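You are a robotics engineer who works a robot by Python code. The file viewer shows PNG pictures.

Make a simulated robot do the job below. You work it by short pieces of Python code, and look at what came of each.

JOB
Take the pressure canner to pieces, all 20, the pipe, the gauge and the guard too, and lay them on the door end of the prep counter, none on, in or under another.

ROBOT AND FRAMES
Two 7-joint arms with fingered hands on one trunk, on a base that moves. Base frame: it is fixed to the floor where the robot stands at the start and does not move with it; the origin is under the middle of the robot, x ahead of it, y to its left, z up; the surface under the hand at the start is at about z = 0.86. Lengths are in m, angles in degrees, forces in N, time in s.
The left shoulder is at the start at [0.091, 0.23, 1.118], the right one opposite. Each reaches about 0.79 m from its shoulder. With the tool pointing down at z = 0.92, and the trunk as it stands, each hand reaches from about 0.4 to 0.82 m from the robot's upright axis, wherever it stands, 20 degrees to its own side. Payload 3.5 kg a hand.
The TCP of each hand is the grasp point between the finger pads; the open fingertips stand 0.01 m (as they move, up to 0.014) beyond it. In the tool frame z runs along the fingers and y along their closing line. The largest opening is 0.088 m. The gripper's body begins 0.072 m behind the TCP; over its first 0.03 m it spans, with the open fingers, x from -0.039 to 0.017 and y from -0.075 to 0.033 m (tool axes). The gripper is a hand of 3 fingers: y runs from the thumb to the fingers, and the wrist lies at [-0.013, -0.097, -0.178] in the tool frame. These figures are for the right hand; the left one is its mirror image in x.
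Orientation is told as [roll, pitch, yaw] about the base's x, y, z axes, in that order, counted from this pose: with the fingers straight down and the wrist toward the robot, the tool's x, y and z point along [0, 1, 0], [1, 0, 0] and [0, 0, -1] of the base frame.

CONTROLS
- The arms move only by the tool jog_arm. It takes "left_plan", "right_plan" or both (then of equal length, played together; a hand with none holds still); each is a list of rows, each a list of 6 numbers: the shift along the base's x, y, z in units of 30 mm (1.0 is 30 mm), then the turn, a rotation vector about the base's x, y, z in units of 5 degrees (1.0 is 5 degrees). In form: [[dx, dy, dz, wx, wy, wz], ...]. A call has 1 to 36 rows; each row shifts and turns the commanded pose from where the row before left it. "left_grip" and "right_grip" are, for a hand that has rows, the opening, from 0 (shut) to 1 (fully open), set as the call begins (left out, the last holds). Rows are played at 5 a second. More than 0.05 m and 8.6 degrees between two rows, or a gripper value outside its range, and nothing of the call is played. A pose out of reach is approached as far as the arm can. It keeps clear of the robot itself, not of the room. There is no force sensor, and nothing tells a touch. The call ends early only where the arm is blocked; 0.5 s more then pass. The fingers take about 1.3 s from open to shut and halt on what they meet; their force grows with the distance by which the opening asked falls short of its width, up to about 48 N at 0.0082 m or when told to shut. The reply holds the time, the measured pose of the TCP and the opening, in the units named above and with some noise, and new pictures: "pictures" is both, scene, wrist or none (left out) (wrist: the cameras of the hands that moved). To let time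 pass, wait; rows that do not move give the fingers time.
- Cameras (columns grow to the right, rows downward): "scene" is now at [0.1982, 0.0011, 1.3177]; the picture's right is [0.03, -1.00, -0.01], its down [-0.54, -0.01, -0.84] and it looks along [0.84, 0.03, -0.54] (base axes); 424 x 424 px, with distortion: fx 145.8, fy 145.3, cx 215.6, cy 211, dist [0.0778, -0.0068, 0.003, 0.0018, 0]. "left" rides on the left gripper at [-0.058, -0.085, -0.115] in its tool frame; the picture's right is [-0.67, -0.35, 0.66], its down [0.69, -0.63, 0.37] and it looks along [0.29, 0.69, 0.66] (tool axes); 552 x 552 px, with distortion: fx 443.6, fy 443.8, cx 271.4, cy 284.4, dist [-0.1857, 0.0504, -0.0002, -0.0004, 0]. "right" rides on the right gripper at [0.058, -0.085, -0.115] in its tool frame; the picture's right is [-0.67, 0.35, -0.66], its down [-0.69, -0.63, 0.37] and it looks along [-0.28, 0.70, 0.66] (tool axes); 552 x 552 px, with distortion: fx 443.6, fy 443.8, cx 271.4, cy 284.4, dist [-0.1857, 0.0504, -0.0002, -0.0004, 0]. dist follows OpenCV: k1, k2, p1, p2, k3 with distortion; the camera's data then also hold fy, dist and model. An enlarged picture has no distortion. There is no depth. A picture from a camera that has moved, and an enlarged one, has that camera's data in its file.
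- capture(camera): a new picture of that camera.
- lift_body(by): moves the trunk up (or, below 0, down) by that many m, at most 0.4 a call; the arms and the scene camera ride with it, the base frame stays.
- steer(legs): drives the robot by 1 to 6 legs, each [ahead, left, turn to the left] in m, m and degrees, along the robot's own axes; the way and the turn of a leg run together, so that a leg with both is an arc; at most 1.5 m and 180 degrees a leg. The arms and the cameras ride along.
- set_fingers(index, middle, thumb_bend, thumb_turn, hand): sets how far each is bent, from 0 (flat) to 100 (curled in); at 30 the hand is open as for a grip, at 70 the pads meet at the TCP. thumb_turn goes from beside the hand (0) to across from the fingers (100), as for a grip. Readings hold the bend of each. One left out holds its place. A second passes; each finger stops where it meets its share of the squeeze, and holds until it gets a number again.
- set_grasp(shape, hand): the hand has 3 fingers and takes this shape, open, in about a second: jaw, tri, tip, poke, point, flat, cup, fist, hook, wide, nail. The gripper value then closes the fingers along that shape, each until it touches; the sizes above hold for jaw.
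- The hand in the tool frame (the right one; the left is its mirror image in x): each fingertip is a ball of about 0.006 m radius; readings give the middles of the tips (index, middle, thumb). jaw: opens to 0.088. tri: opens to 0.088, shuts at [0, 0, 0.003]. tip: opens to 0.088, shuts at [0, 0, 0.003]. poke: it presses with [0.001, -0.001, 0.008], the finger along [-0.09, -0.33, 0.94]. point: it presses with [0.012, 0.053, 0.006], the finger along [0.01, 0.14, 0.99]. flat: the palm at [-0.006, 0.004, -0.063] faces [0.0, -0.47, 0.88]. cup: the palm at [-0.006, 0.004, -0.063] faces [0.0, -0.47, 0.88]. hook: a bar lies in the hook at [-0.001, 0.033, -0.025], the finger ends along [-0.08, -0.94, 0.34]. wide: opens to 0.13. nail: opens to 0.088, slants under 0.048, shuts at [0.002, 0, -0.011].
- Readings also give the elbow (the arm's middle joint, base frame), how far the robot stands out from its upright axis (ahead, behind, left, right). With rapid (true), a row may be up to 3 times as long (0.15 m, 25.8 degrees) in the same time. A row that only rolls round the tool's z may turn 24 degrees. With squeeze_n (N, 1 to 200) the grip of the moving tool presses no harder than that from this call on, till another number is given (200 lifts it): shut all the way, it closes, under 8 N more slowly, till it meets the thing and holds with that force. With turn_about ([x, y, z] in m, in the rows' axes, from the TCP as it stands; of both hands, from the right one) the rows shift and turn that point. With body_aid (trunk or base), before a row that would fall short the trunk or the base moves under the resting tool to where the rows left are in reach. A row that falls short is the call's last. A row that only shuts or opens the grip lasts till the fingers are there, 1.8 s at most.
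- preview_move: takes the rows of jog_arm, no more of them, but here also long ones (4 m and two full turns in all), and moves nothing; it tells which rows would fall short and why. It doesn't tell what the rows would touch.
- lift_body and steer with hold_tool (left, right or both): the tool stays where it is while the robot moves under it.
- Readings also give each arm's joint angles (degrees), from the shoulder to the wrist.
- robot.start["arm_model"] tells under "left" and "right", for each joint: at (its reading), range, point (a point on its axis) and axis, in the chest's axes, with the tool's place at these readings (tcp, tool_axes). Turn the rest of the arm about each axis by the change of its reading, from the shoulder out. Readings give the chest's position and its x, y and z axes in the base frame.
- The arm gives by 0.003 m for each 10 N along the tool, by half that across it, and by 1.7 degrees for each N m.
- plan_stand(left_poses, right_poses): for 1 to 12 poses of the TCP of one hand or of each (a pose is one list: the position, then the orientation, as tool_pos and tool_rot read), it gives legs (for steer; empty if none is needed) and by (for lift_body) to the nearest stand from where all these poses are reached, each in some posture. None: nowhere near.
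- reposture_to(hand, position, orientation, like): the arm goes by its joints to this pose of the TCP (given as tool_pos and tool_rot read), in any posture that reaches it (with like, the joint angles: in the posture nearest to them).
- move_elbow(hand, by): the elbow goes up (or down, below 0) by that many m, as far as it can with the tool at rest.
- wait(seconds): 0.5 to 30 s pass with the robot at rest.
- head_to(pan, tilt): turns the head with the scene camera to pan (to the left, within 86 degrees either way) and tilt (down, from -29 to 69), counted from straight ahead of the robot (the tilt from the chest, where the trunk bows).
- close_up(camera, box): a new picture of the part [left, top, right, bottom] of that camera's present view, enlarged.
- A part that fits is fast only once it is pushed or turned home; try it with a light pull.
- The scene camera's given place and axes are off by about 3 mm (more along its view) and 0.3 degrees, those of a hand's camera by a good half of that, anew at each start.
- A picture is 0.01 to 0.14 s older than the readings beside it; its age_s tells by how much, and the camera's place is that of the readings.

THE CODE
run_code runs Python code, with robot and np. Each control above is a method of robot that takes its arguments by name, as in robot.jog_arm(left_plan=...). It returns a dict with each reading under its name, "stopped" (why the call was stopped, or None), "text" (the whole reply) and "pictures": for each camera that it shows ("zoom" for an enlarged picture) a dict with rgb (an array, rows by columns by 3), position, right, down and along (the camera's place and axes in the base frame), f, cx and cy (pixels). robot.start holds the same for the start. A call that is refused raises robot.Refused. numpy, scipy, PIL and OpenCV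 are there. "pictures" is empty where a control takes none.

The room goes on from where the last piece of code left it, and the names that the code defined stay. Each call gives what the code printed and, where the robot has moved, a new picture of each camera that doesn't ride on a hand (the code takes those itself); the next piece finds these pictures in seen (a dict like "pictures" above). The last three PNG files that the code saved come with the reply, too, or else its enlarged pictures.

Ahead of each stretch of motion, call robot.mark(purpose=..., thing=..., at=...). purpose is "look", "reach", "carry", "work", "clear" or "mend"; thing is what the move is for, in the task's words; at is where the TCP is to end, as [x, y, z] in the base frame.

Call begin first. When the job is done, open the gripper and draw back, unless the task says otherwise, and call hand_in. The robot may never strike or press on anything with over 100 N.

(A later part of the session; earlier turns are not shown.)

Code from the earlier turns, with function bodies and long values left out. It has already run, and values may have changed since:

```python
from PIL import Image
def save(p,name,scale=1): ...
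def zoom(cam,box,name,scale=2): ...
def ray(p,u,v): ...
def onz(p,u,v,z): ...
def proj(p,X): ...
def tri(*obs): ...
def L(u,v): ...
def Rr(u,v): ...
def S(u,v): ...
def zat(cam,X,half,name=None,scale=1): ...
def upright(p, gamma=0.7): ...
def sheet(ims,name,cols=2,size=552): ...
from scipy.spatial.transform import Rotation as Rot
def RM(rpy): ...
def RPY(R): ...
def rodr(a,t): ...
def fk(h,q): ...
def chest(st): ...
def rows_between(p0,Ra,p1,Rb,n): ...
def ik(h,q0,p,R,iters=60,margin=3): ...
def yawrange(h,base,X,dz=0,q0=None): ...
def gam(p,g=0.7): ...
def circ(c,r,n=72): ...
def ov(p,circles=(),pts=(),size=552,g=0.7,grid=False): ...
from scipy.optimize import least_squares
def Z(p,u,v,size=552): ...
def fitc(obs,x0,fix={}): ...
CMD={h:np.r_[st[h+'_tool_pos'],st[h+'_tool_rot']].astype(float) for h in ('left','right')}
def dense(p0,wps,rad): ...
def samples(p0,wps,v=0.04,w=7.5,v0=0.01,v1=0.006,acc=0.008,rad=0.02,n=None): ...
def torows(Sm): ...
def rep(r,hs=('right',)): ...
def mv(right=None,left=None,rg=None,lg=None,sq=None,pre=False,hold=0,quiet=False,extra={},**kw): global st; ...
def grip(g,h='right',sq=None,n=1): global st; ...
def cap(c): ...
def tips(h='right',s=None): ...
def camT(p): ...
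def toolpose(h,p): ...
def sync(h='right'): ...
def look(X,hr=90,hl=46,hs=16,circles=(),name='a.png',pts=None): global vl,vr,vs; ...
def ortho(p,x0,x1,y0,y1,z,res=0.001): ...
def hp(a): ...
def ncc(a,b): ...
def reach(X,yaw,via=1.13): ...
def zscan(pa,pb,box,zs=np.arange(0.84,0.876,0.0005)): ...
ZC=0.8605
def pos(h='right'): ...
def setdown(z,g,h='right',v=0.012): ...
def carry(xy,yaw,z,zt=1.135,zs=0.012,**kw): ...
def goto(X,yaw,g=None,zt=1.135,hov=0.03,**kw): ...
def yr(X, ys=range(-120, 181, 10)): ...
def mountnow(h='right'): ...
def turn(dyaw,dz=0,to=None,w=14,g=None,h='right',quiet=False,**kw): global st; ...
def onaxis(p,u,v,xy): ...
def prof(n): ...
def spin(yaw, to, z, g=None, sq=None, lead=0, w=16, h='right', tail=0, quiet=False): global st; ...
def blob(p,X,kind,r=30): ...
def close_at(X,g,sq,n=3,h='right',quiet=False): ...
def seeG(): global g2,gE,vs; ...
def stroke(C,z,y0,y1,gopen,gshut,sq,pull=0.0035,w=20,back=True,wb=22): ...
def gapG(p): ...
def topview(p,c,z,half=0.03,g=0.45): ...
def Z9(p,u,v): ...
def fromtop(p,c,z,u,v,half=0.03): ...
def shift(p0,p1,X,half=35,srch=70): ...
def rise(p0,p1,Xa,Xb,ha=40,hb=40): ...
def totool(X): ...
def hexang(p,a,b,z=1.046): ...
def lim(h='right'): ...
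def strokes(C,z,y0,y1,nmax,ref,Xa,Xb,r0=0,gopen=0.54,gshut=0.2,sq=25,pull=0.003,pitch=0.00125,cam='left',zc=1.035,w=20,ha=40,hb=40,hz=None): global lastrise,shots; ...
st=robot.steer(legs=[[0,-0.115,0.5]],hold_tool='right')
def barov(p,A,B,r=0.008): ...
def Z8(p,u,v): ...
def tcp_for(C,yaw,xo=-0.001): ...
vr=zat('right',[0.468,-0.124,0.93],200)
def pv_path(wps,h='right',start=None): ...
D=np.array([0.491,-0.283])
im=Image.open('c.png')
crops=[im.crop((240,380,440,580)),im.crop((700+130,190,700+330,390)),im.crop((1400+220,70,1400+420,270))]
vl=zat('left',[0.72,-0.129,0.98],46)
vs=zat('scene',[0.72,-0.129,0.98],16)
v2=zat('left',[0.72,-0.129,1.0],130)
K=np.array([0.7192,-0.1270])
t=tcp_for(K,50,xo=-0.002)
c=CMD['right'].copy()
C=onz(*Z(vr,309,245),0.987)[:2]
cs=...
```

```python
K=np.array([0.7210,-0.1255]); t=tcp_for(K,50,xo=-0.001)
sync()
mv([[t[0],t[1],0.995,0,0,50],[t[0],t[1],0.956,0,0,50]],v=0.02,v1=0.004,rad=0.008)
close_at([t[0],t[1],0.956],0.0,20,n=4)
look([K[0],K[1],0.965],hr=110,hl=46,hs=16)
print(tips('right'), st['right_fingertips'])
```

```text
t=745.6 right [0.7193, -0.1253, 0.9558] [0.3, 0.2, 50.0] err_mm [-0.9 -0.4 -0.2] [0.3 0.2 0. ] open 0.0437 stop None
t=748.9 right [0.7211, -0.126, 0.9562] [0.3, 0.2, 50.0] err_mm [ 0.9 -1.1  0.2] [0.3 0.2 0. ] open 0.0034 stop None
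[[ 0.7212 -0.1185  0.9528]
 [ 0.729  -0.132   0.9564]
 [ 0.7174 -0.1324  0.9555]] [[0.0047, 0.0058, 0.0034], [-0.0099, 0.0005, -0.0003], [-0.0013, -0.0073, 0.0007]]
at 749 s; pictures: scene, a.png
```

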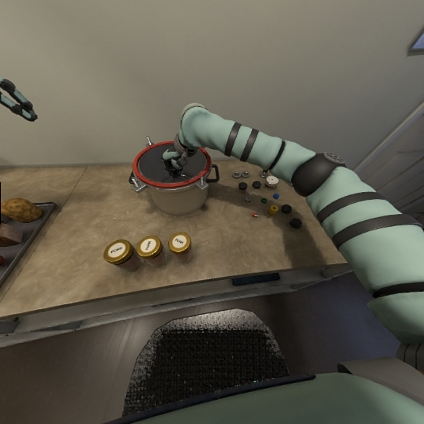

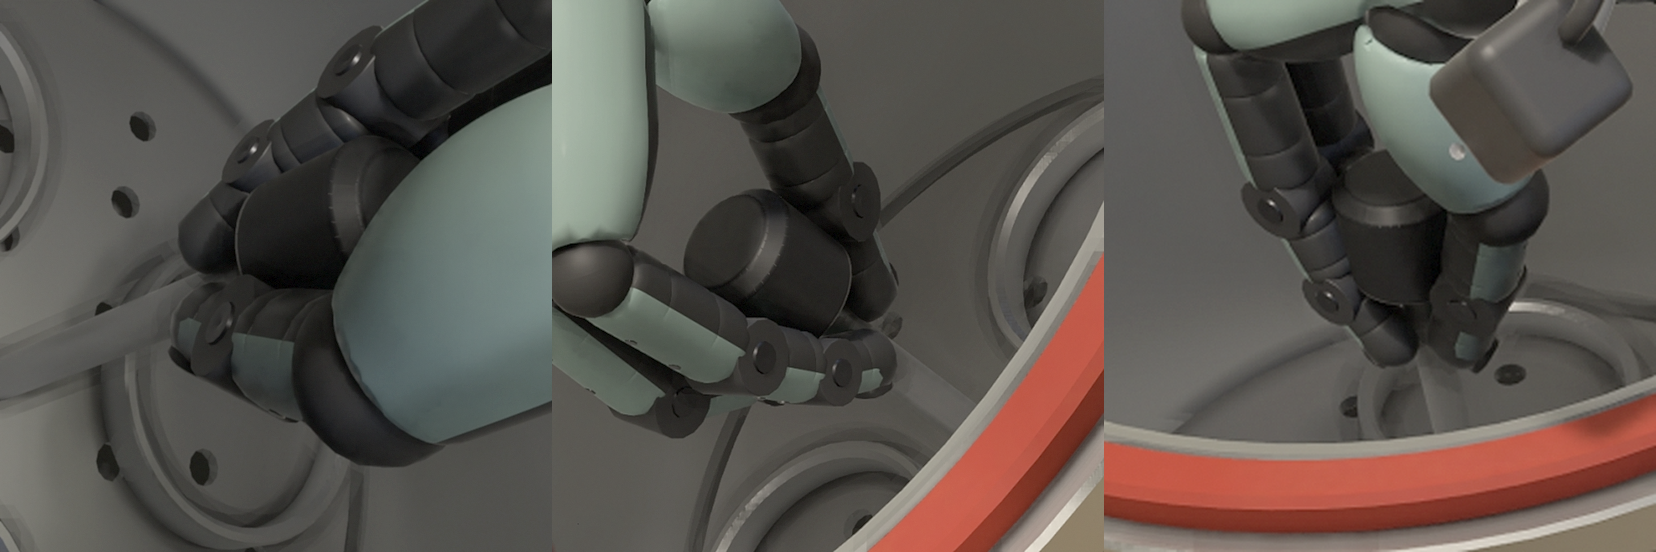

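```python
robot.mark(purpose='carry',thing='rack',at=[0.491,-0.283,0.95])
c=CMD['right'].copy(); c[1]-=0.003; c[0]-=0.001; c[2]=1.155
c1=c.copy(); c1[2]=1.02
mv([c1,c],v=0.016,v0=0.004,v1=0.008,acc=0.004)
X=pos('right'); zp=0.878+X[2]-0.9562
pr=cap('right'); vl=zat('left',[0.72,-0.129,1.06],150); vs=zat('scene',[0.72,-0.129,1.05],50)
cs=[([X[0],X[1],zp],0.094)]
sheet([ov(p,cs) for p in (pr,vl,vs)],'a.png',3); print(st['right_fingertips'])
```

```text
t=753.0 right [0.7217, -0.1293, 1.1564] [0.0, -0.1, 50.1] err_mm [ 2.5 -1.4  1.4] [ 0.  -0.1  0.1] open 0.0038 stop None
[[0.0047, 0.0058, 0.0034], [-0.0086, 0.002, 0.0], [-0.0003, -0.0068, 0.0007]]
at 753 s; pictures: scene, a.png
```

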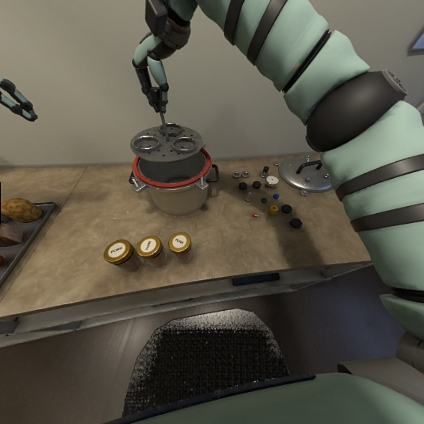

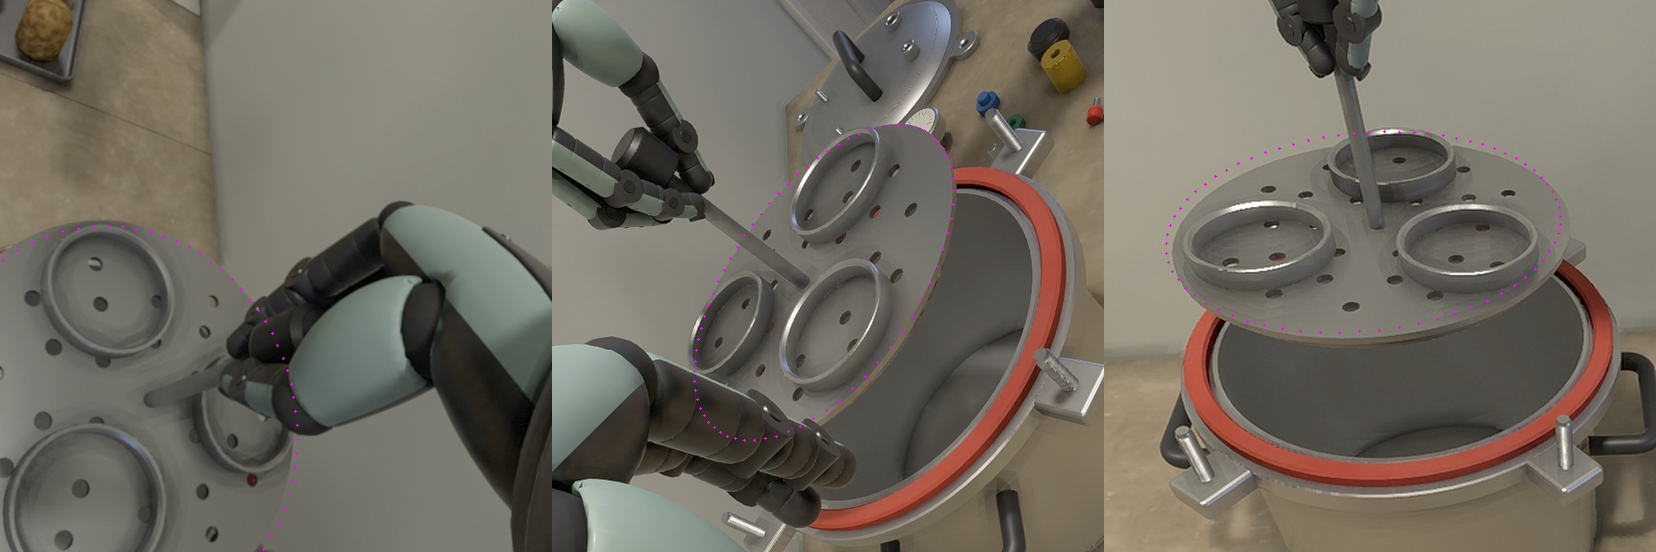

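```python
c=CMD['right'].copy()
mv([[D[0],D[1],1.15,0,0,56],[D[0],D[1],0.97,0,0,56]],rad=[(0.045,0.06)],v=0.026,v0=0.006,acc=0.004,v1=0.005)
X=pos('right'); zp=0.878+X[2]-0.9562
pr=cap('right'); vl=zat('left',[D[0],D[1],0.92],130); vs=zat('scene',[D[0],D[1],0.9],50)
cs=[([X[0],X[1],zp],0.094)]
sheet([ov(p,cs) for p in (pr,vl,vs)],'a.png',3); print(st['right_fingertips'])
```

```text
t=757.6 right [0.4926, -0.2851, 0.9705] [0.1, 0.3, 55.8] err_mm [ 1.6 -2.1  0.5] [ 0.1  0.3 -0.2] open 0.0 stop None
[[0.0051, -0.0035, 0.0007], [-0.0087, 0.0018, 0.0009], [0.0003, -0.0008, -0.0006]]
at 758 s; pictures: scene, a.png
```

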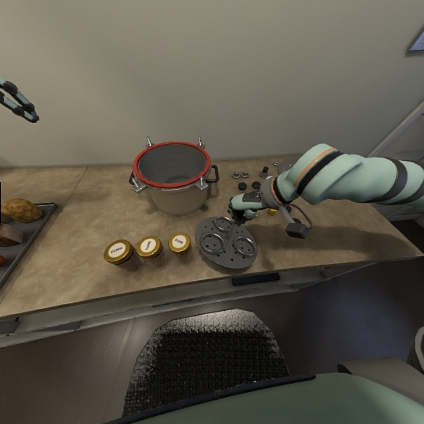

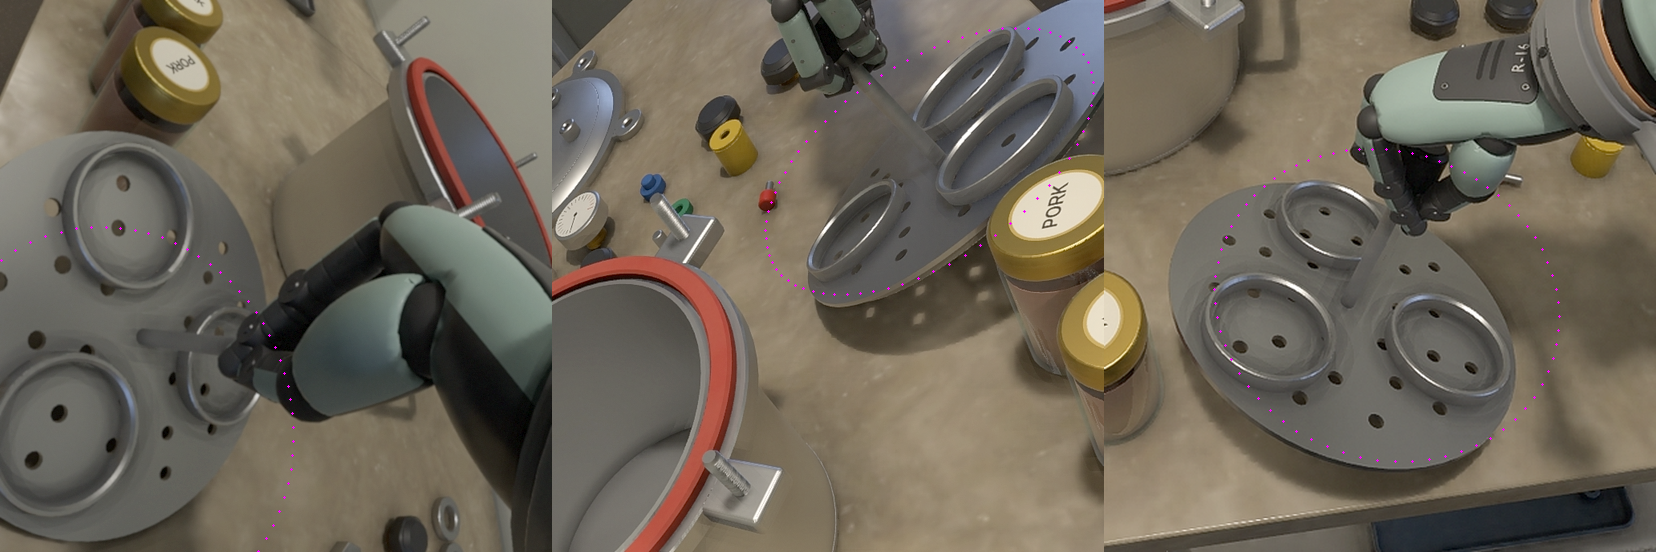

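```python
B,_=tri(Z(pr,142,336),Z(vs,1348,302)); print(B,_)
pr=cap('right')
vr=zat('right',[0.49,-0.28,0.96],110); vl=zat('left',[0.49,-0.275,0.94],60); vs=zat('scene',[0.49,-0.275,0.94],22)
sheet([gam(p,0.5) for p in (vr,vl,vs)],'a.png',3)
wl=zat('left',[0.47,-0.26,0.9],150); ws=zat('scene',[0.48,-0.265,0.9],45)
sheet([gam(p,0.7) for p in (pr,wl,ws)],'b.png',3)
r=robot.preview_move(right_plan=[[0,0,0,0,0,0]]); print(r['text'])
```

```text
[ 0.4785 -0.258   0.9122] [0.0006, 0.0006]
every row is in reach
right fingertips at the last pose, as now bent (base frame): [[0.486, -0.285, 0.969], [0.501, -0.288, 0.969], [0.492, -0.285, 0.97]]
at 758 s; pictures: scene, a.png, b.png
```

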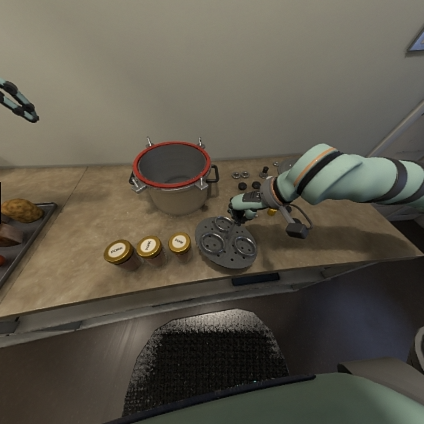

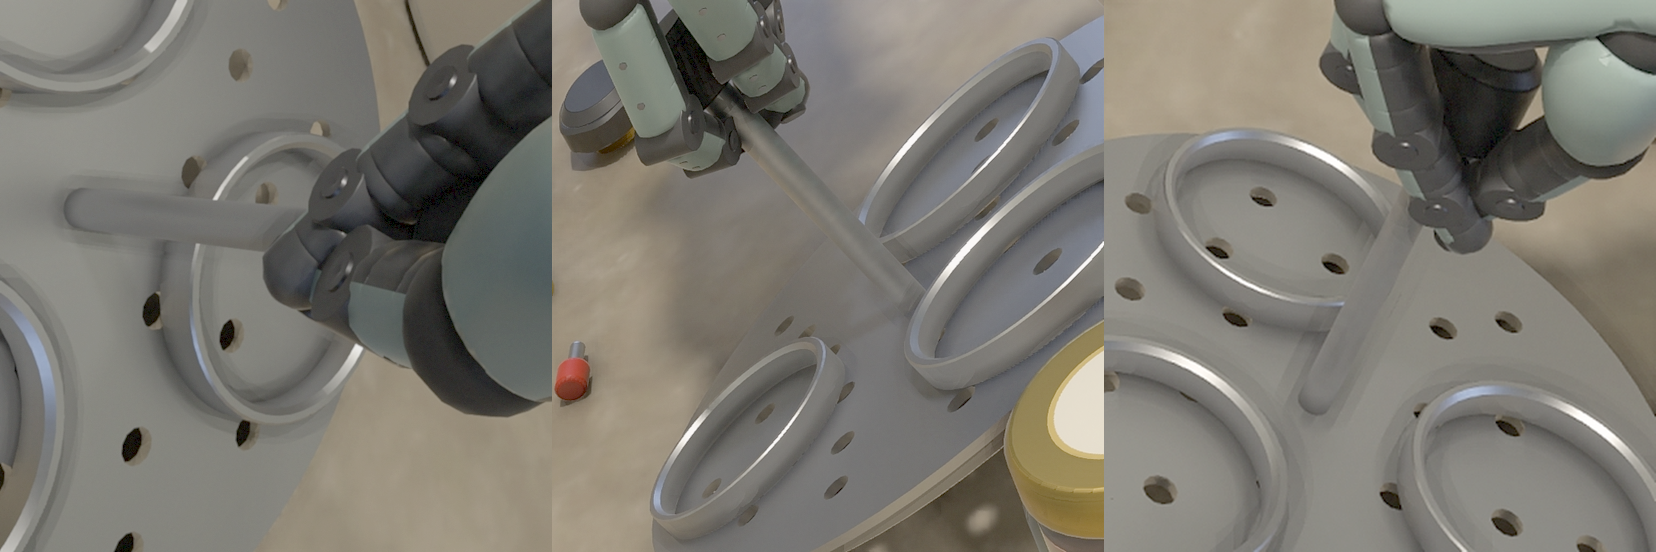

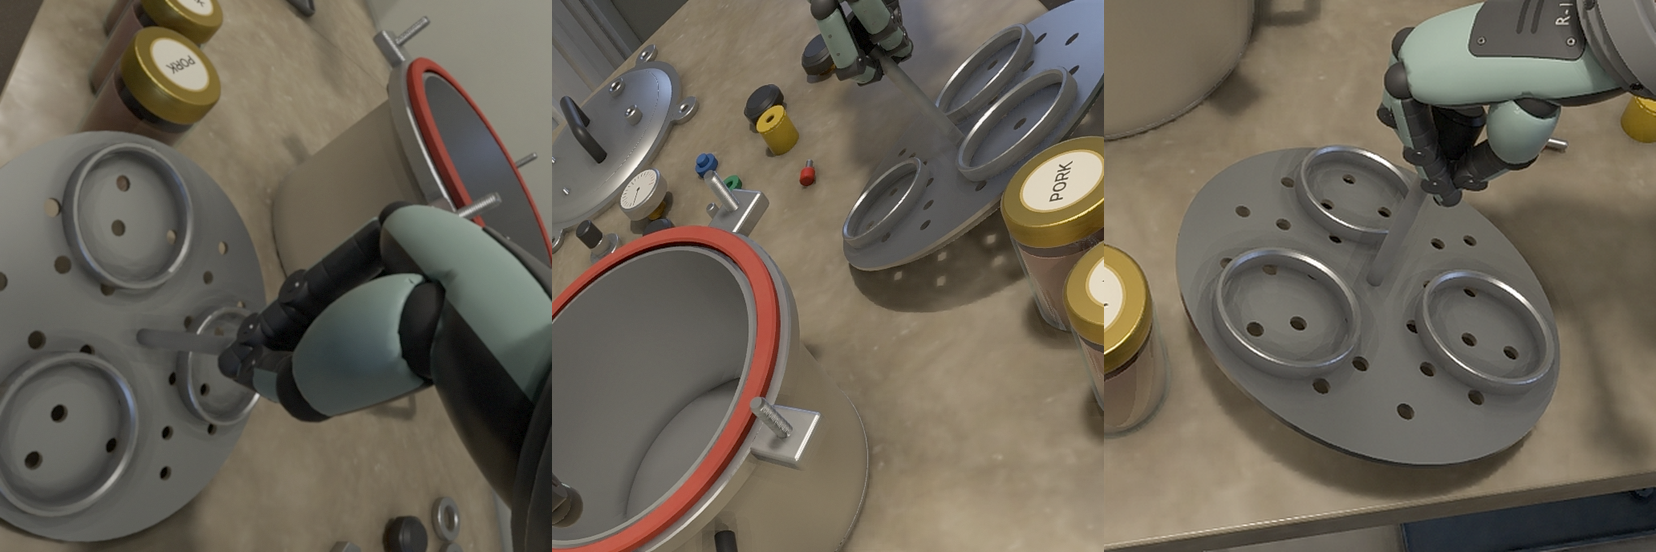

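```python
print(tri(Z(vr,82,207),Z(vl,903,297)),tri(Z(vr,82,207),Z(vs,1316,398)))
edge_r=[(100,131),(180,152),(240,215),(264,290),(225,440),(150,512),(70,541),(20,160)]
edge_s=[(1176,250),(1215,178),(1290,148),(1490,240),(1545,315),(1558,390),(1500,453),(1420,462),(1320,430),(1220,350)]
axis_pts=[Z(vr,200,218),Z(vr,265,224),Z(vl,800,182),Z(vl,745,118),Z(vs,1360,295),Z(vs,1392,222)]
bias=np.array([0.002,-0.0045,-0.003])
def shift(p,b):
    q=dict(p); q['position']=np.array(p['position'])-b; return q
def resid(x):
    B=x[:3]; n=np.array([x[3],x[4],1.]); n/=np.linalg.norm(n); out=[]
    for p,E in ((pr,edge_r),(shift(ws,bias),edge_s)):
        for u,v in E:
            o,d=ray(*Z(p,u,v)); Xp=o+d*((B-o)@n)/(d@n); out.append(np.linalg.norm(Xp-B)-x[5])
    o,d=ray(*Z(vr,82,207)); out+=list(2*np.cross(B-o,d))
    o,d=ray(*Z(vl,903,297)); out+=list(np.cross(B-o,d))
    for p,u,v in axis_pts:
        if p is vs: p=shift(p,bias)
        o,d=ray(p,u,v); m=np.cross(n,d); m/=np.linalg.norm(m); out.append((o-B)@m)
    return out
s=least_squares(resid,[0.478,-0.256,0.913,0.15,-0.35,0.094],x_scale=0.01); print(s.x.round(4),np.abs(s.fun).max().round(4))
B=s.x[:3]; n=np.array([s.x[3],s.x[4],1.]); n/=np.linalg.norm(n); print('tilt',np.degrees(np.arccos(n[2])))
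dn=np.array([0,0,-1.])+n*n[2]; dn/=np.linalg.norm(dn)
print('lowest top edge',(B+0.094*dn).round(4),'highest',(B-0.094*dn).round(4),'knob bottom',(B+n*0.087).round(4),'knob top',(B+n*0.107).round(4))
e1=dn; e2=np.cross(n,e1); P_=[B+s.x[5]*(np.cos(a)*e1+np.sin(a)*e2) for a in np.linspace(0,2*np.pi,16,endpoint=False)]+[B,B+n*0.087,B+n*0.107]
sheet([ov(p,pts=P_) for p in (pr,wl,ws)],'a.png',3)
```

```text
(array([ 0.4831, -0.2563,  0.9071]), [0.0007, 0.0007]) (array([ 0.4789, -0.2583,  0.913 ]), [0.0006, 0.0006])
[ 0.4815 -0.2544  0.9037  0.2608 -0.3942  0.0941] 0.0048
tilt 25.29824631496811
lowest top edge [ 0.5284 -0.3253  0.8635] highest [ 0.4346 -0.1835  0.9439] knob bottom [ 0.502  -0.2854  0.9823] knob top [ 0.5067 -0.2925  1.0004]
at 758 s; pictures: a.png
```

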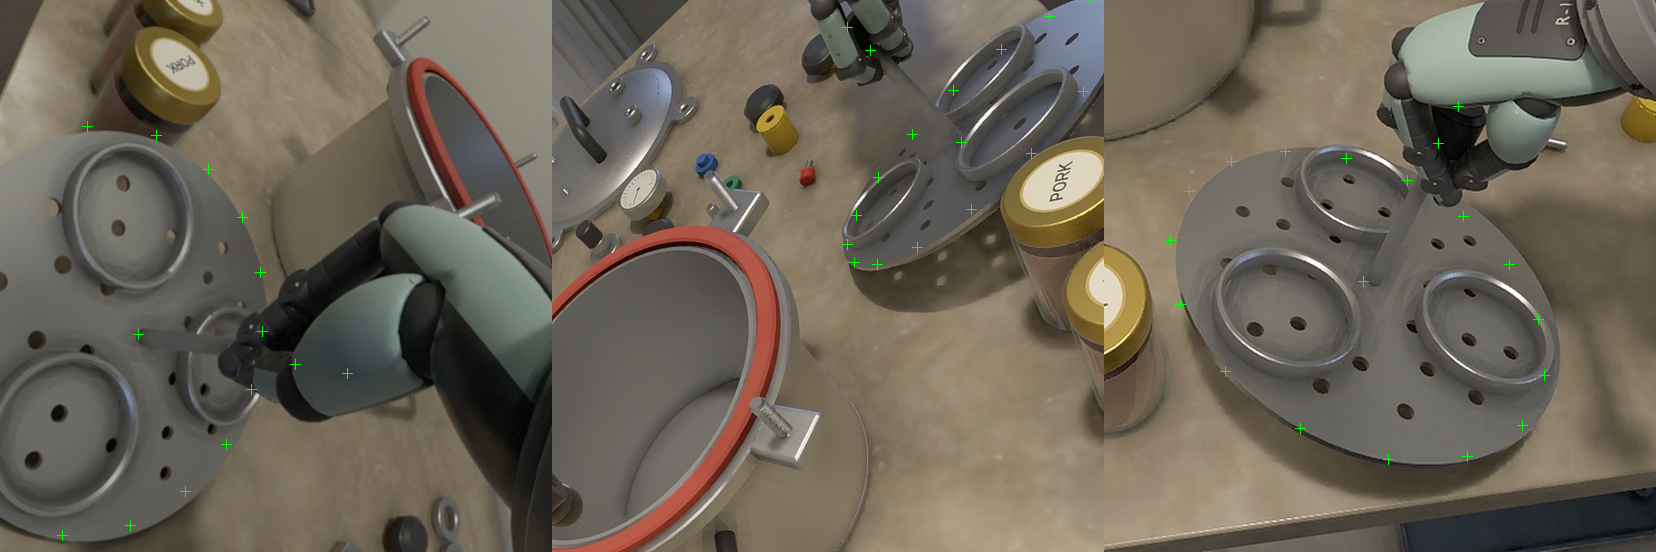

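```python
sync(); c0=CMD['right'].copy(); c0[3:]=[0,0,56]
Kb=B+n*0.087; ax=np.cross(n,[0,0,1.]); th=np.arcsin(np.linalg.norm(ax)); ax/=np.linalg.norm(ax)
def level_path(psi,frac=1.0,N=8,Dn=(0.492,-0.284)):
    W=[]
    for i in range(1,N+1):
        f=i/N; a=th*frac*f; r=th-a
        Rt=Rot.from_rotvec([0,0,np.radians(psi*f)]).as_matrix()@Rot.from_rotvec(ax*a).as_matrix()
        zk=ZC+0.004+max(0.09*np.cos(r)+0.094*np.sin(r),0.10*np.cos(r)+0.07*np.sin(r))
        Kn=np.r_[Kb[:2]+(np.array(Dn)-Kb[:2])*f,zk]
        W.append(np.r_[Kn+Rt@(c0[:3]-Kb),RPY(Rt@RM(c0[3:]))])
    return W
for psi in (0,10,20,30):
    W=level_path(psi); print(psi,np.round(W[0],3),np.round(W[-1],3)); print(pv_path(W)[:330])
print(st['right_joint angles'], [j['range'] for j in robot.start['arm_model']['right']['joints']] if 'joints' in robot.start['arm_model']['right'] else robot.start['arm_model']['right'])
```

```text
0 [ 0.492 -0.285  0.971 -2.922  1.21  55.969] [  0.486  -0.288   0.951 -23.589   9.414  54.03 ]
right hand would fall short: row 7 (row 7: joint 4 at its end (1 is at the shoulder); short by 0.003 m and 3.0 degrees; the last pose is in reach with the trunk moved by -0.05 m; with body_aid the robot looks for a place from which the rows are in reach)
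right fingertips at the last pose, as now bent (base frame): [[0.479, -0.28
10 [ 0.492 -0.286  0.971 -2.922  1.21  57.219] [  0.487  -0.289   0.951 -23.589   9.414  64.03 ]
right hand would fall short: row 7, 8 (row 7: joint 4 at its end (1 is at the shoulder); short by 0.003 m and 3.0 degrees; another posture of the arm reaches the last pose; with body_aid the robot looks for a place from which the rows are in reach)
right fingertips at the last pose, as now bent (base frame): [[0.481, -0.291, 0.9
20 [ 0.492 -0.286  0.971 -2.922  1.21  58.469] [  0.488  -0.29    0.951 -23.589   9.414  74.03 ]
right hand would fall short: row 7, 8 (row 7: joint 4, 6 at its end (1 is at the shoulder); short by 0.004 m and 4.0 degrees; another posture of the arm reaches the last pose; with body_aid the robot looks for a place from which the rows are in reach)
right fingertips at the last pose, as now bent (base frame): [[0.482, -0.293, 
30 [ 0.492 -0.286  0.971 -2.922  1.21  59.719] [  0.489  -0.291   0.951 -23.589   9.414  84.03 ]
right hand would fall short: row 8 (row 8: joint 4 at its end (1 is at the shoulder); short by 0.003 m and 4.0 degrees; another posture of the arm reaches the last pose; with body_aid the robot looks for a place from which the rows are in reach)
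right fingertips at the last pose, as now bent (base frame): [[0.484, -0.294, 0.949]
[72.8, 73.1, -44.7, 141.2, 103.8, -77.1, 49.8] {'at': [102.12, 98.27, -32.49, 106.44, 150.78, -134.26, 88.96], 'range': [[-66.0, 170.0], [-23.0, 147.0], [-147.0, 147.0], [2.0, 144.0], [-164.0, 164.0], [-164.0, 164.0], [-172.0, 172.0]], 'point': [[0.0363, -0.1718, 0.0009], [0.0557, -0.2321, 0.024], [0.0693, -0.3164, 0.0533], [0.1107, -0.503, 0.1469], [0.1435, -0.4704, 0.2309], [0.1985, -0.3525, 0.3754], [0.24, -0.3525, 0.3394]], 'axis': [[-0.0011, -0.955, 0.2965], [0.2129, -0.29, -0.9331], [0.1503, -0.9339, 0.3245], [-0.9287, -0.0208, 0.3702], [0.2826, 0.6068, 0.743], [0.9447, -0.0167, 0.3275], [0.7562, -0.0012, -0.6543]], 'slides': [False, False, False, False, False, False, False], 'tcp': [0.3306, -0.34, 0.2219], 'tool_axes': [[0.0012, 1.0, -0.0005], [0.9777, -0.0011, 0.2102], [0.2102, -0.0007, -0.9777]]}
at 758 s; pictures: scene
```

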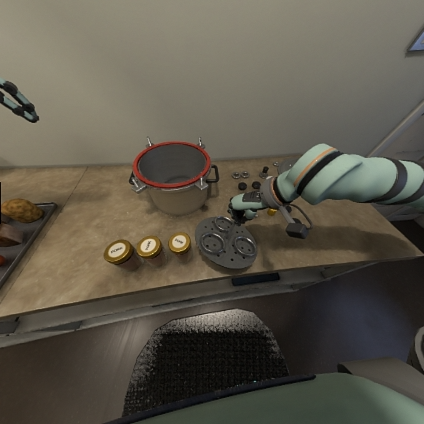

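```python
for psi,fr in ((15,0.8),(25,0.85),(35,0.9),(40,1.0),(50,1.0)):
    W=level_path(psi,fr,N=12); print(psi,fr,np.round(W[-1],3)); print(pv_path(W)[:200]); 
W=level_path(10,1.0,N=12,Dn=(0.505,-0.284)); print(pv_path(W)[:200])
```

```text
15 0.8 [  0.486  -0.289   0.957 -18.81    7.609  69.738]
right hand would fall short: row 12 (row 12: joint 4, 6 at its end (1 is at the shoulder); short by 0.004 m and 2.0 degrees; another posture of the arm reaches the last pose; with body_aid the robot l
25 0.85 [  0.487  -0.29    0.956 -20.      8.065  79.576]
every row is in reach
right fingertips at the last pose, as now bent (base frame): [[0.482, -0.293, 0.953], [0.496, -0.289, 0.957], [0.487, -0.29, 0.955]]
35 0.9 [  0.489  -0.291   0.954 -21.194   8.519  89.403]
every row is in reach
right fingertips at the last pose, as now bent (base frame): [[0.484, -0.295, 0.952], [0.497, -0.288, 0.956], [0.488, -0.291, 0.954]]
40 1.0 [  0.49   -0.291   0.951 -23.589   9.414  94.03 ]
every row is in reach
right fingertips at the last pose, as now bent (base frame): [[0.486, -0.296, 0.949], [0.498, -0.288, 0.953], [0.49, -0.292, 0.951]]
50 1.0 [  0.491  -0.292   0.951 -23.589   9.414 104.03 ]
every row is in reach
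right fingertips at the last pose, as now bent (base frame): [[0.488, -0.296, 0.949], [0.499, -0.287, 0.953], [0.491, -0.292, 0.951]]
right hand would fall short: row 12 (row 12: joint 4, 6 at its end (1 is at the shoulder); short by 0.004 m and 2.0 degrees; another posture of the arm reaches the last pose; with body_aid the robot l
at 758 s; pictures: scene
```

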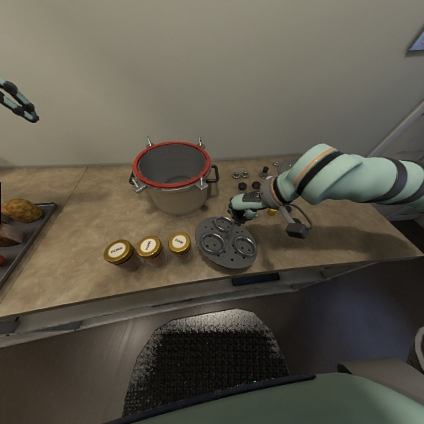

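```python
W=level_path(35,0.9,N=12)
robot.mark(purpose='mend',thing='rack',at=[float(x) for x in W[-1][:3]])
W[0][2]+=0.002; W[1][2]+=0.002; W[2][2]+=0.001
CMD['right'][3:]=[0,0,56]
mv(W[:7],v=0.02,w=4.0,v0=0.004,v1=0.004,acc=0.004,rad=0.002)
pr=cap('right'); wl=zat('left',[0.48,-0.27,0.9],150); ws=zat('scene',[0.485,-0.275,0.9],45)
cs=[([0.492,-0.284,0.875],0.094)]
sheet([ov(p,cs) for p in (pr,wl,ws)],'a.png',3); print(st['right_fingertips'], st['right_joint angles'])
```

```text
t=760.5 right [0.4913, -0.2882, 0.9649] [-12.2, 4.9, 75.7] err_mm [1.7 1.1 0.8] [ 0.1 -0.1 -0.2] open 0.0 stop None
[[0.0051, -0.0035, 0.0007], [-0.0092, -0.0004, 0.0004], [-0.0013, -0.0014, 0.001]] [74.1, 70.5, -45.5, 141.5, 106.4, -81.4, 29.0]
at 761 s; pictures: scene, a.png
```

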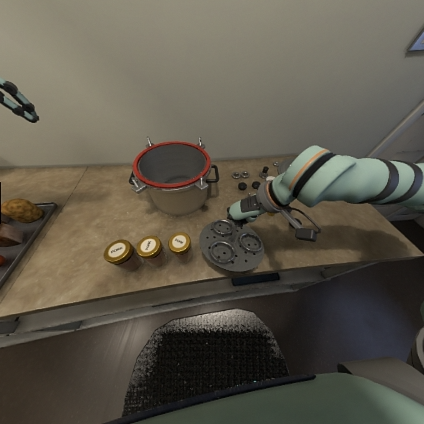

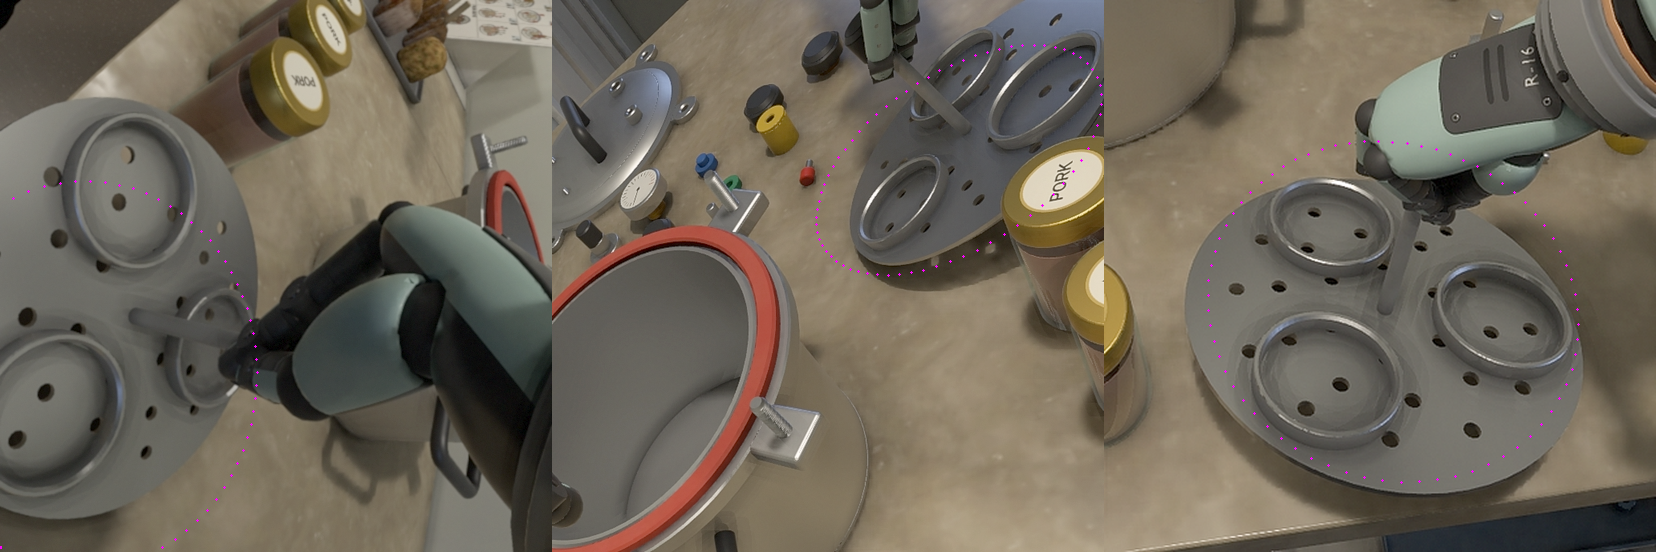

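```python
vr=zat('right',pos('right')+[-0.005,0.005,-0.03],110); vl=zat('left',[0.485,-0.275,0.93],60); vs=zat('scene',[0.485,-0.275,0.93],22)
sheet([gam(p,0.5) for p in (vr,vl,vs)],'a.png',3)
print(tri(Z(pr,136,317),Z(wl,964,129)),tri(Z(pr,136,317),Z(ws,1384,309)))
```

```text
(array([ 0.4744, -0.2692,  0.8992]), [0.0006, 0.0006]) (array([ 0.4715, -0.2707,  0.9031]), [0.0005, 0.0005])
at 761 s; pictures: a.png
```

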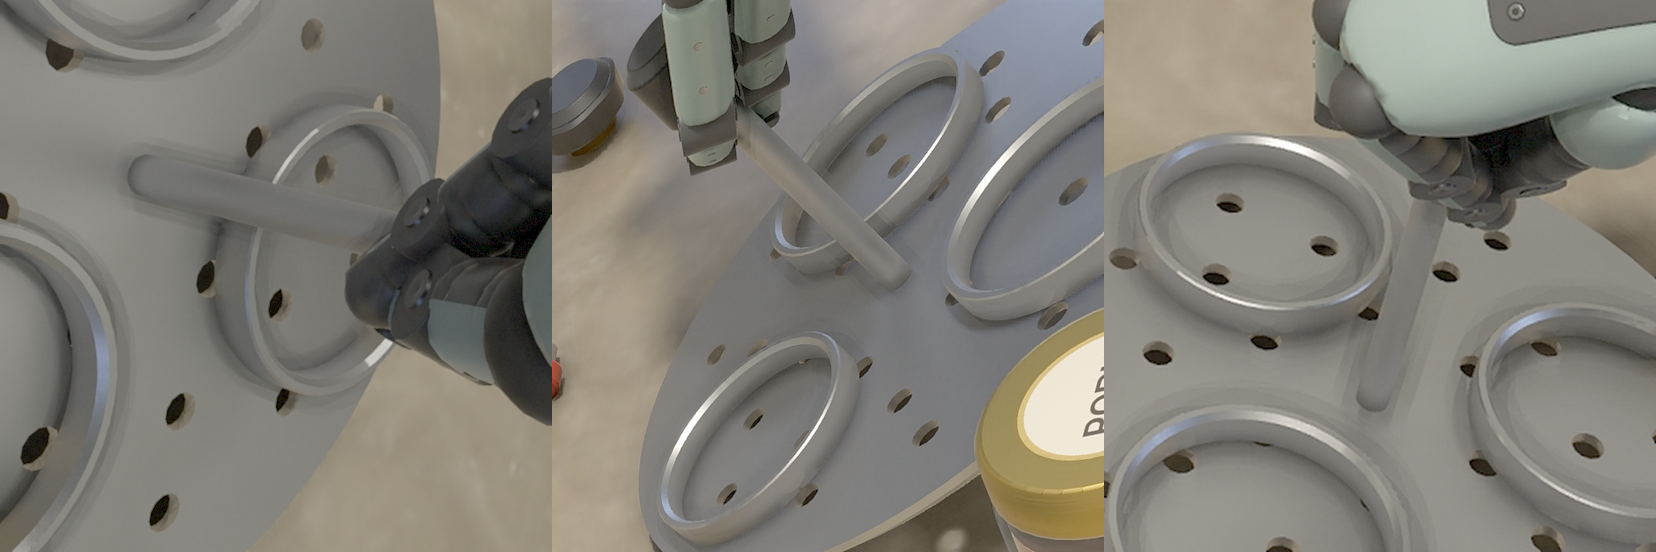

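```python
def fitpost(base,axis_pts,x0):
    def resid(x):
        B=x[:3]; n=np.array([x[3],x[4],1.]); n/=np.linalg.norm(n); out=[]
        for p,u,v in base:
            if p is vs: p=shift(p,bias)
            o,d=ray(p,u,v); out+=list(np.cross(B-o,d))
        for p,u,v in axis_pts:
            if p is vs: p=shift(p,bias)
            o,d=ray(p,u,v); m=np.cross(n,d); m/=np.linalg.norm(m); out.append((o-B)@m)
        return out
    s=least_squares(resid,x0,x_scale=0.01); B=s.x[:3]; n=np.array([s.x[3],s.x[4],1.]); n/=np.linalg.norm(n)
    dn=np.array([0,0,-1.])+n*n[2]; dn/=np.linalg.norm(dn)
    print('B',B.round(4),'n',n.round(3),'tilt',np.degrees(np.arccos(n[2])).round(1),'res',np.abs(s.fun).max().round(4),'low',(B+0.094*dn).round(4),'knob',(B+n*0.087).round(4))
    return B,n
B,n=fitpost([Z(vr,150,177),Z(vl,893,272),Z(vs,1374,398)],[Z(vr,260,198),Z(vr,370,223),Z(vl,820,200),Z(vl,750,130),Z(vs,1400,305),Z(vs,1423,215)],[0.47,-0.27,0.9,0.2,-0.2])
print(np.array(RM(st['right_tool_rot'])).T@(B+n*0.087-pos('right')), np.array(RM(st['right_tool_rot'])).T@n)
```

```text
B [ 0.4736 -0.2691  0.8998] n [ 0.262 -0.139  0.955] tilt 17.2 res 0.0015 low [ 0.553  -0.3111  0.8719] knob [ 0.4964 -0.2811  0.9829]
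[-0.0071  0.0066 -0.0175] [-0.4815 -0.151  -0.8633]
at 761 s; pictures: none, as the robot has not moved
```

```python
sync(); c0=CMD['right'].copy()
Kb=B+n*0.087; ax=np.cross(n,[0,0,1.]); th=np.arcsin(np.linalg.norm(ax)); ax/=np.linalg.norm(ax)
for psi,fr in ((10,1.0),(20,0.8),(20,1.0),(30,1.0),(40,1.0)):
    W=level_path(psi,fr,N=8,Dn=(0.497,-0.284)); print(psi,fr,np.round(W[0],3),np.round(W[-1],3)); print(pv_path(W)[:200]); 
```

```text
10 1.0 [  0.492  -0.289   0.961 -14.406   5.555  76.928] [  0.498  -0.294   0.947 -29.25    8.876  83.803]
every row is in reach
right fingertips at the last pose, as now bent (base frame): [[0.492, -0.298, 0.943], [0.504, -0.295, 0.95], [0.498, -0.295, 0.945]]
20 0.8 [  0.492  -0.289   0.962 -13.985   5.453  78.219] [  0.499  -0.293   0.951 -25.837   8.161  94.308]
every row is in reach
right fingertips at the last pose, as now bent (base frame): [[0.493, -0.298, 0.947], [0.505, -0.293, 0.954], [0.498, -0.294, 0.949]]
20 1.0 [  0.492  -0.289   0.961 -14.406   5.555  78.178] [  0.5    -0.293   0.947 -29.25    8.876  93.803]
every row is in reach
right fingertips at the last pose, as now bent (base frame): [[0.494, -0.298, 0.943], [0.506, -0.294, 0.95], [0.499, -0.295, 0.945]]
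30 1.0 [  0.492  -0.289   0.961 -14.406   5.555  79.428] [  0.501  -0.292   0.947 -29.25    8.876 103.803]
every row is in reach
right fingertips at the last pose, as now bent (base frame): [[0.497, -0.298, 0.943], [0.507, -0.291, 0.95], [0.501, -0.294, 0.945]]
40 1.0 [  0.493  -0.289   0.961 -14.406   5.555  80.678] [  0.503  -0.292   0.947 -29.25    8.876 113.803]
every row is in reach
right fingertips at the last pose, as now bent (base frame): [[0.499, -0.298, 0.943], [0.508, -0.289, 0.95], [0.503, -0.293, 0.945]]
at 761 s; pictures: scene
```

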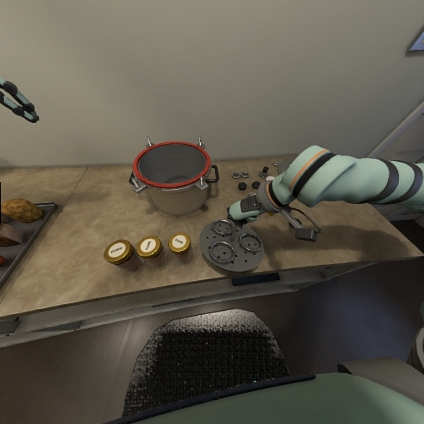

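```python
W=level_path(10,1.0,N=8,Dn=(0.497,-0.285))
W[0][2]+=0.002; W[-1][2]-=0.003; W[-2][2]-=0.001
mv(W,v=0.02,w=4.0,v0=0.004,v1=0.004,acc=0.004,rad=0.002)
pr=cap('right'); wl=zat('left',[0.48,-0.27,0.9],150); ws=zat('scene',[0.485,-0.275,0.9],45)
cs=[([0.492,-0.284,0.873],0.094)]
sheet([ov(p,cs) for p in (pr,wl,ws)],'a.png',3); print(st['right_fingertips'], st['right_joint angles'])
vr=zat('right',pos('right')+[-0.005,0.005,-0.03],110); vl=zat('left',[0.49,-0.28,0.92],60); vs=zat('scene',[0.49,-0.28,0.92],22)
sheet([gam(p,0.5) for p in (vr,vl,vs)],'b.png',3)
```

```text
Traceback (most recent call last):
  File "code155", line 3, in <module>
    mv(W,v=0.02,w=4.0,v0=0.004,v1=0.004,acc=0.004,rad=0.002)
    ~~^^^^^^^^^^^^^^^^^^^^^^^^^^^^^^^^^^^^^^^^^^^^^^^^^^^^^^
  File "code13", line 37, in mv
    if 'would fall short' in pv: raise RuntimeError(pv)
                                 ^^^^^^^^^^^^^^^^^^^^^^
RuntimeError: right hand would fall short: row 5 (row 5: joint 4 at its end (1 is at the shoulder); short by 0.003 m and 3.0 degrees; another posture of the arm reaches the last pose; with body_aid the robot looks for a place from which the rows are in reach)
right fingertips at the last pose, as now bent (base frame): [[0.492, -0.299, 0.94], [0.504, -0.296, 0.947], [0.498, -0.296, 0.942]]
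at 761 s; pictures: scene
```

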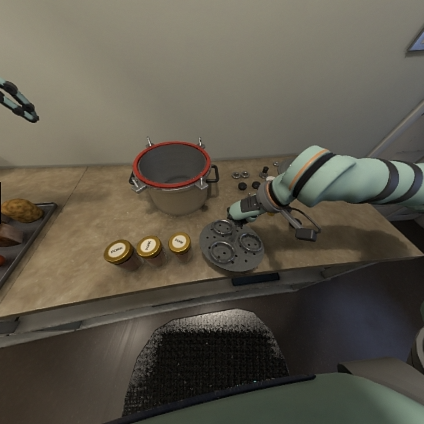

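```python
W=level_path(22,1.0,N=8,Dn=(0.497,-0.285))
W[0][2]+=0.002; W[-1][2]-=0.003; W[-2][2]-=0.001
mv(W,v=0.02,w=4.0,v0=0.004,v1=0.004,acc=0.004,rad=0.002)
pr=cap('right'); wl=zat('left',[0.48,-0.27,0.9],150); ws=zat('scene',[0.485,-0.275,0.9],45)
cs=[([0.492,-0.284,0.873],0.094)]
sheet([ov(p,cs) for p in (pr,wl,ws)],'a.png',3); print(st['right_fingertips'], st['right_joint angles'])
vr=zat('right',pos('right')+[-0.005,0.005,-0.03],110); vl=zat('left',[0.49,-0.28,0.92],60); vs=zat('scene',[0.49,-0.28,0.92],22)
sheet([gam(p,0.5) for p in (vr,vl,vs)],'b.png',3)
```

```text
time_s: 763.7
left_tool_pos: [0.6367, 0.1265, 1.1664]
left_tool_rot: [0.0, -0.3, -71.7]
left_opening: 0.0875
left_shape: jaw
left_bend: [30.0, 30.0, 30.0, 97.0]
left_fingertips: [[-0.0051, 0.0488, 0.0016], [0.0092, 0.0506, 0.0027], [-0.0003, -0.0501, 0.0009]]
left_joint angles: [90.0, 83.3, -37.6, 83.3, 161.4, -117.1, 5.9]
left_elbow: [0.3975, 0.307, 1.1779]
right_tool_pos: [0.4965, -0.2951, 0.958]
right_tool_rot: [-27.9, 8.7, 94.6]
right_opening: 0.0
right_shape: jaw
right_bend: [72.0, 73.0, 73.0, 100.0]
right_fingertips: [[0.0042, -0.0035, 0.0006], [-0.0092, -0.0004, 0.0004], [-0.0013, -0.0014, 0.001]]
right_joint angles: [48.9, 42.1, -14.5, 144.3, 115.3, -124.3, 15.3]
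right_elbow: [0.3858, -0.5727, 0.936]
right joints allow a turn about the tool's z of: [0.0, -210.0]
trunk travel left (down, up): [-0.179, 0.276]
robot x, y, heading: [0.1259, -0.1606, -3.2]
stands out: [0.535, 0.265, 0.551, 0.474]
chest position: [0.1585, -0.159, 1.0996]
chest axes: [[0.9777, -0.0539, -0.2028], [0.0548, 0.9985, -0.001], [0.2025, -0.0102, 0.9792]]
head pan, tilt: [-8.1, 42.0]
stopped in row 10 (right hand): the arm was blocked; the commanded pose is now the measured one
Traceback (most recent call last):
  File "code156", line 3, in <module>
    mv(W,v=0.02,w=4.0,v0=0.004,v1=0.004,acc=0.004,rad=0.002)
    ~~^^^^^^^^^^^^^^^^^^^^^^^^^^^^^^^^^^^^^^^^^^^^^^^^^^^^^^
  File "code13", line 47, in mv
    raise RuntimeError(st['stopped'])
RuntimeError: stopped in row 10 (right hand): the arm was blocked; the commanded pose is now the measured one
at 764 s; pictures: scene
```

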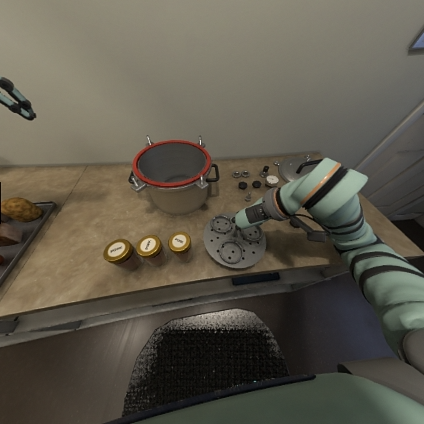

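```python
pr=cap('right'); wl=zat('left',[0.48,-0.27,0.9],150); ws=zat('scene',[0.485,-0.275,0.9],45)
cs=[([0.492,-0.284,0.873],0.094)]
sheet([ov(p,cs) for p in (pr,wl,ws)],'a.png',3)
vr=zat('right',pos('right')+[-0.005,0.005,-0.03],110); vl=zat('left',[0.49,-0.28,0.92],60); vs=zat('scene',[0.49,-0.28,0.92],22)
sheet([gam(p,0.5) for p in (vr,vl,vs)],'b.png',3)
q=zat('scene',[0.386,-0.57,0.9],80); sheet([gam(q,0.6)],'c.png',1,700)
```

```text
at 764 s; pictures: a.png, b.png, c.png
```

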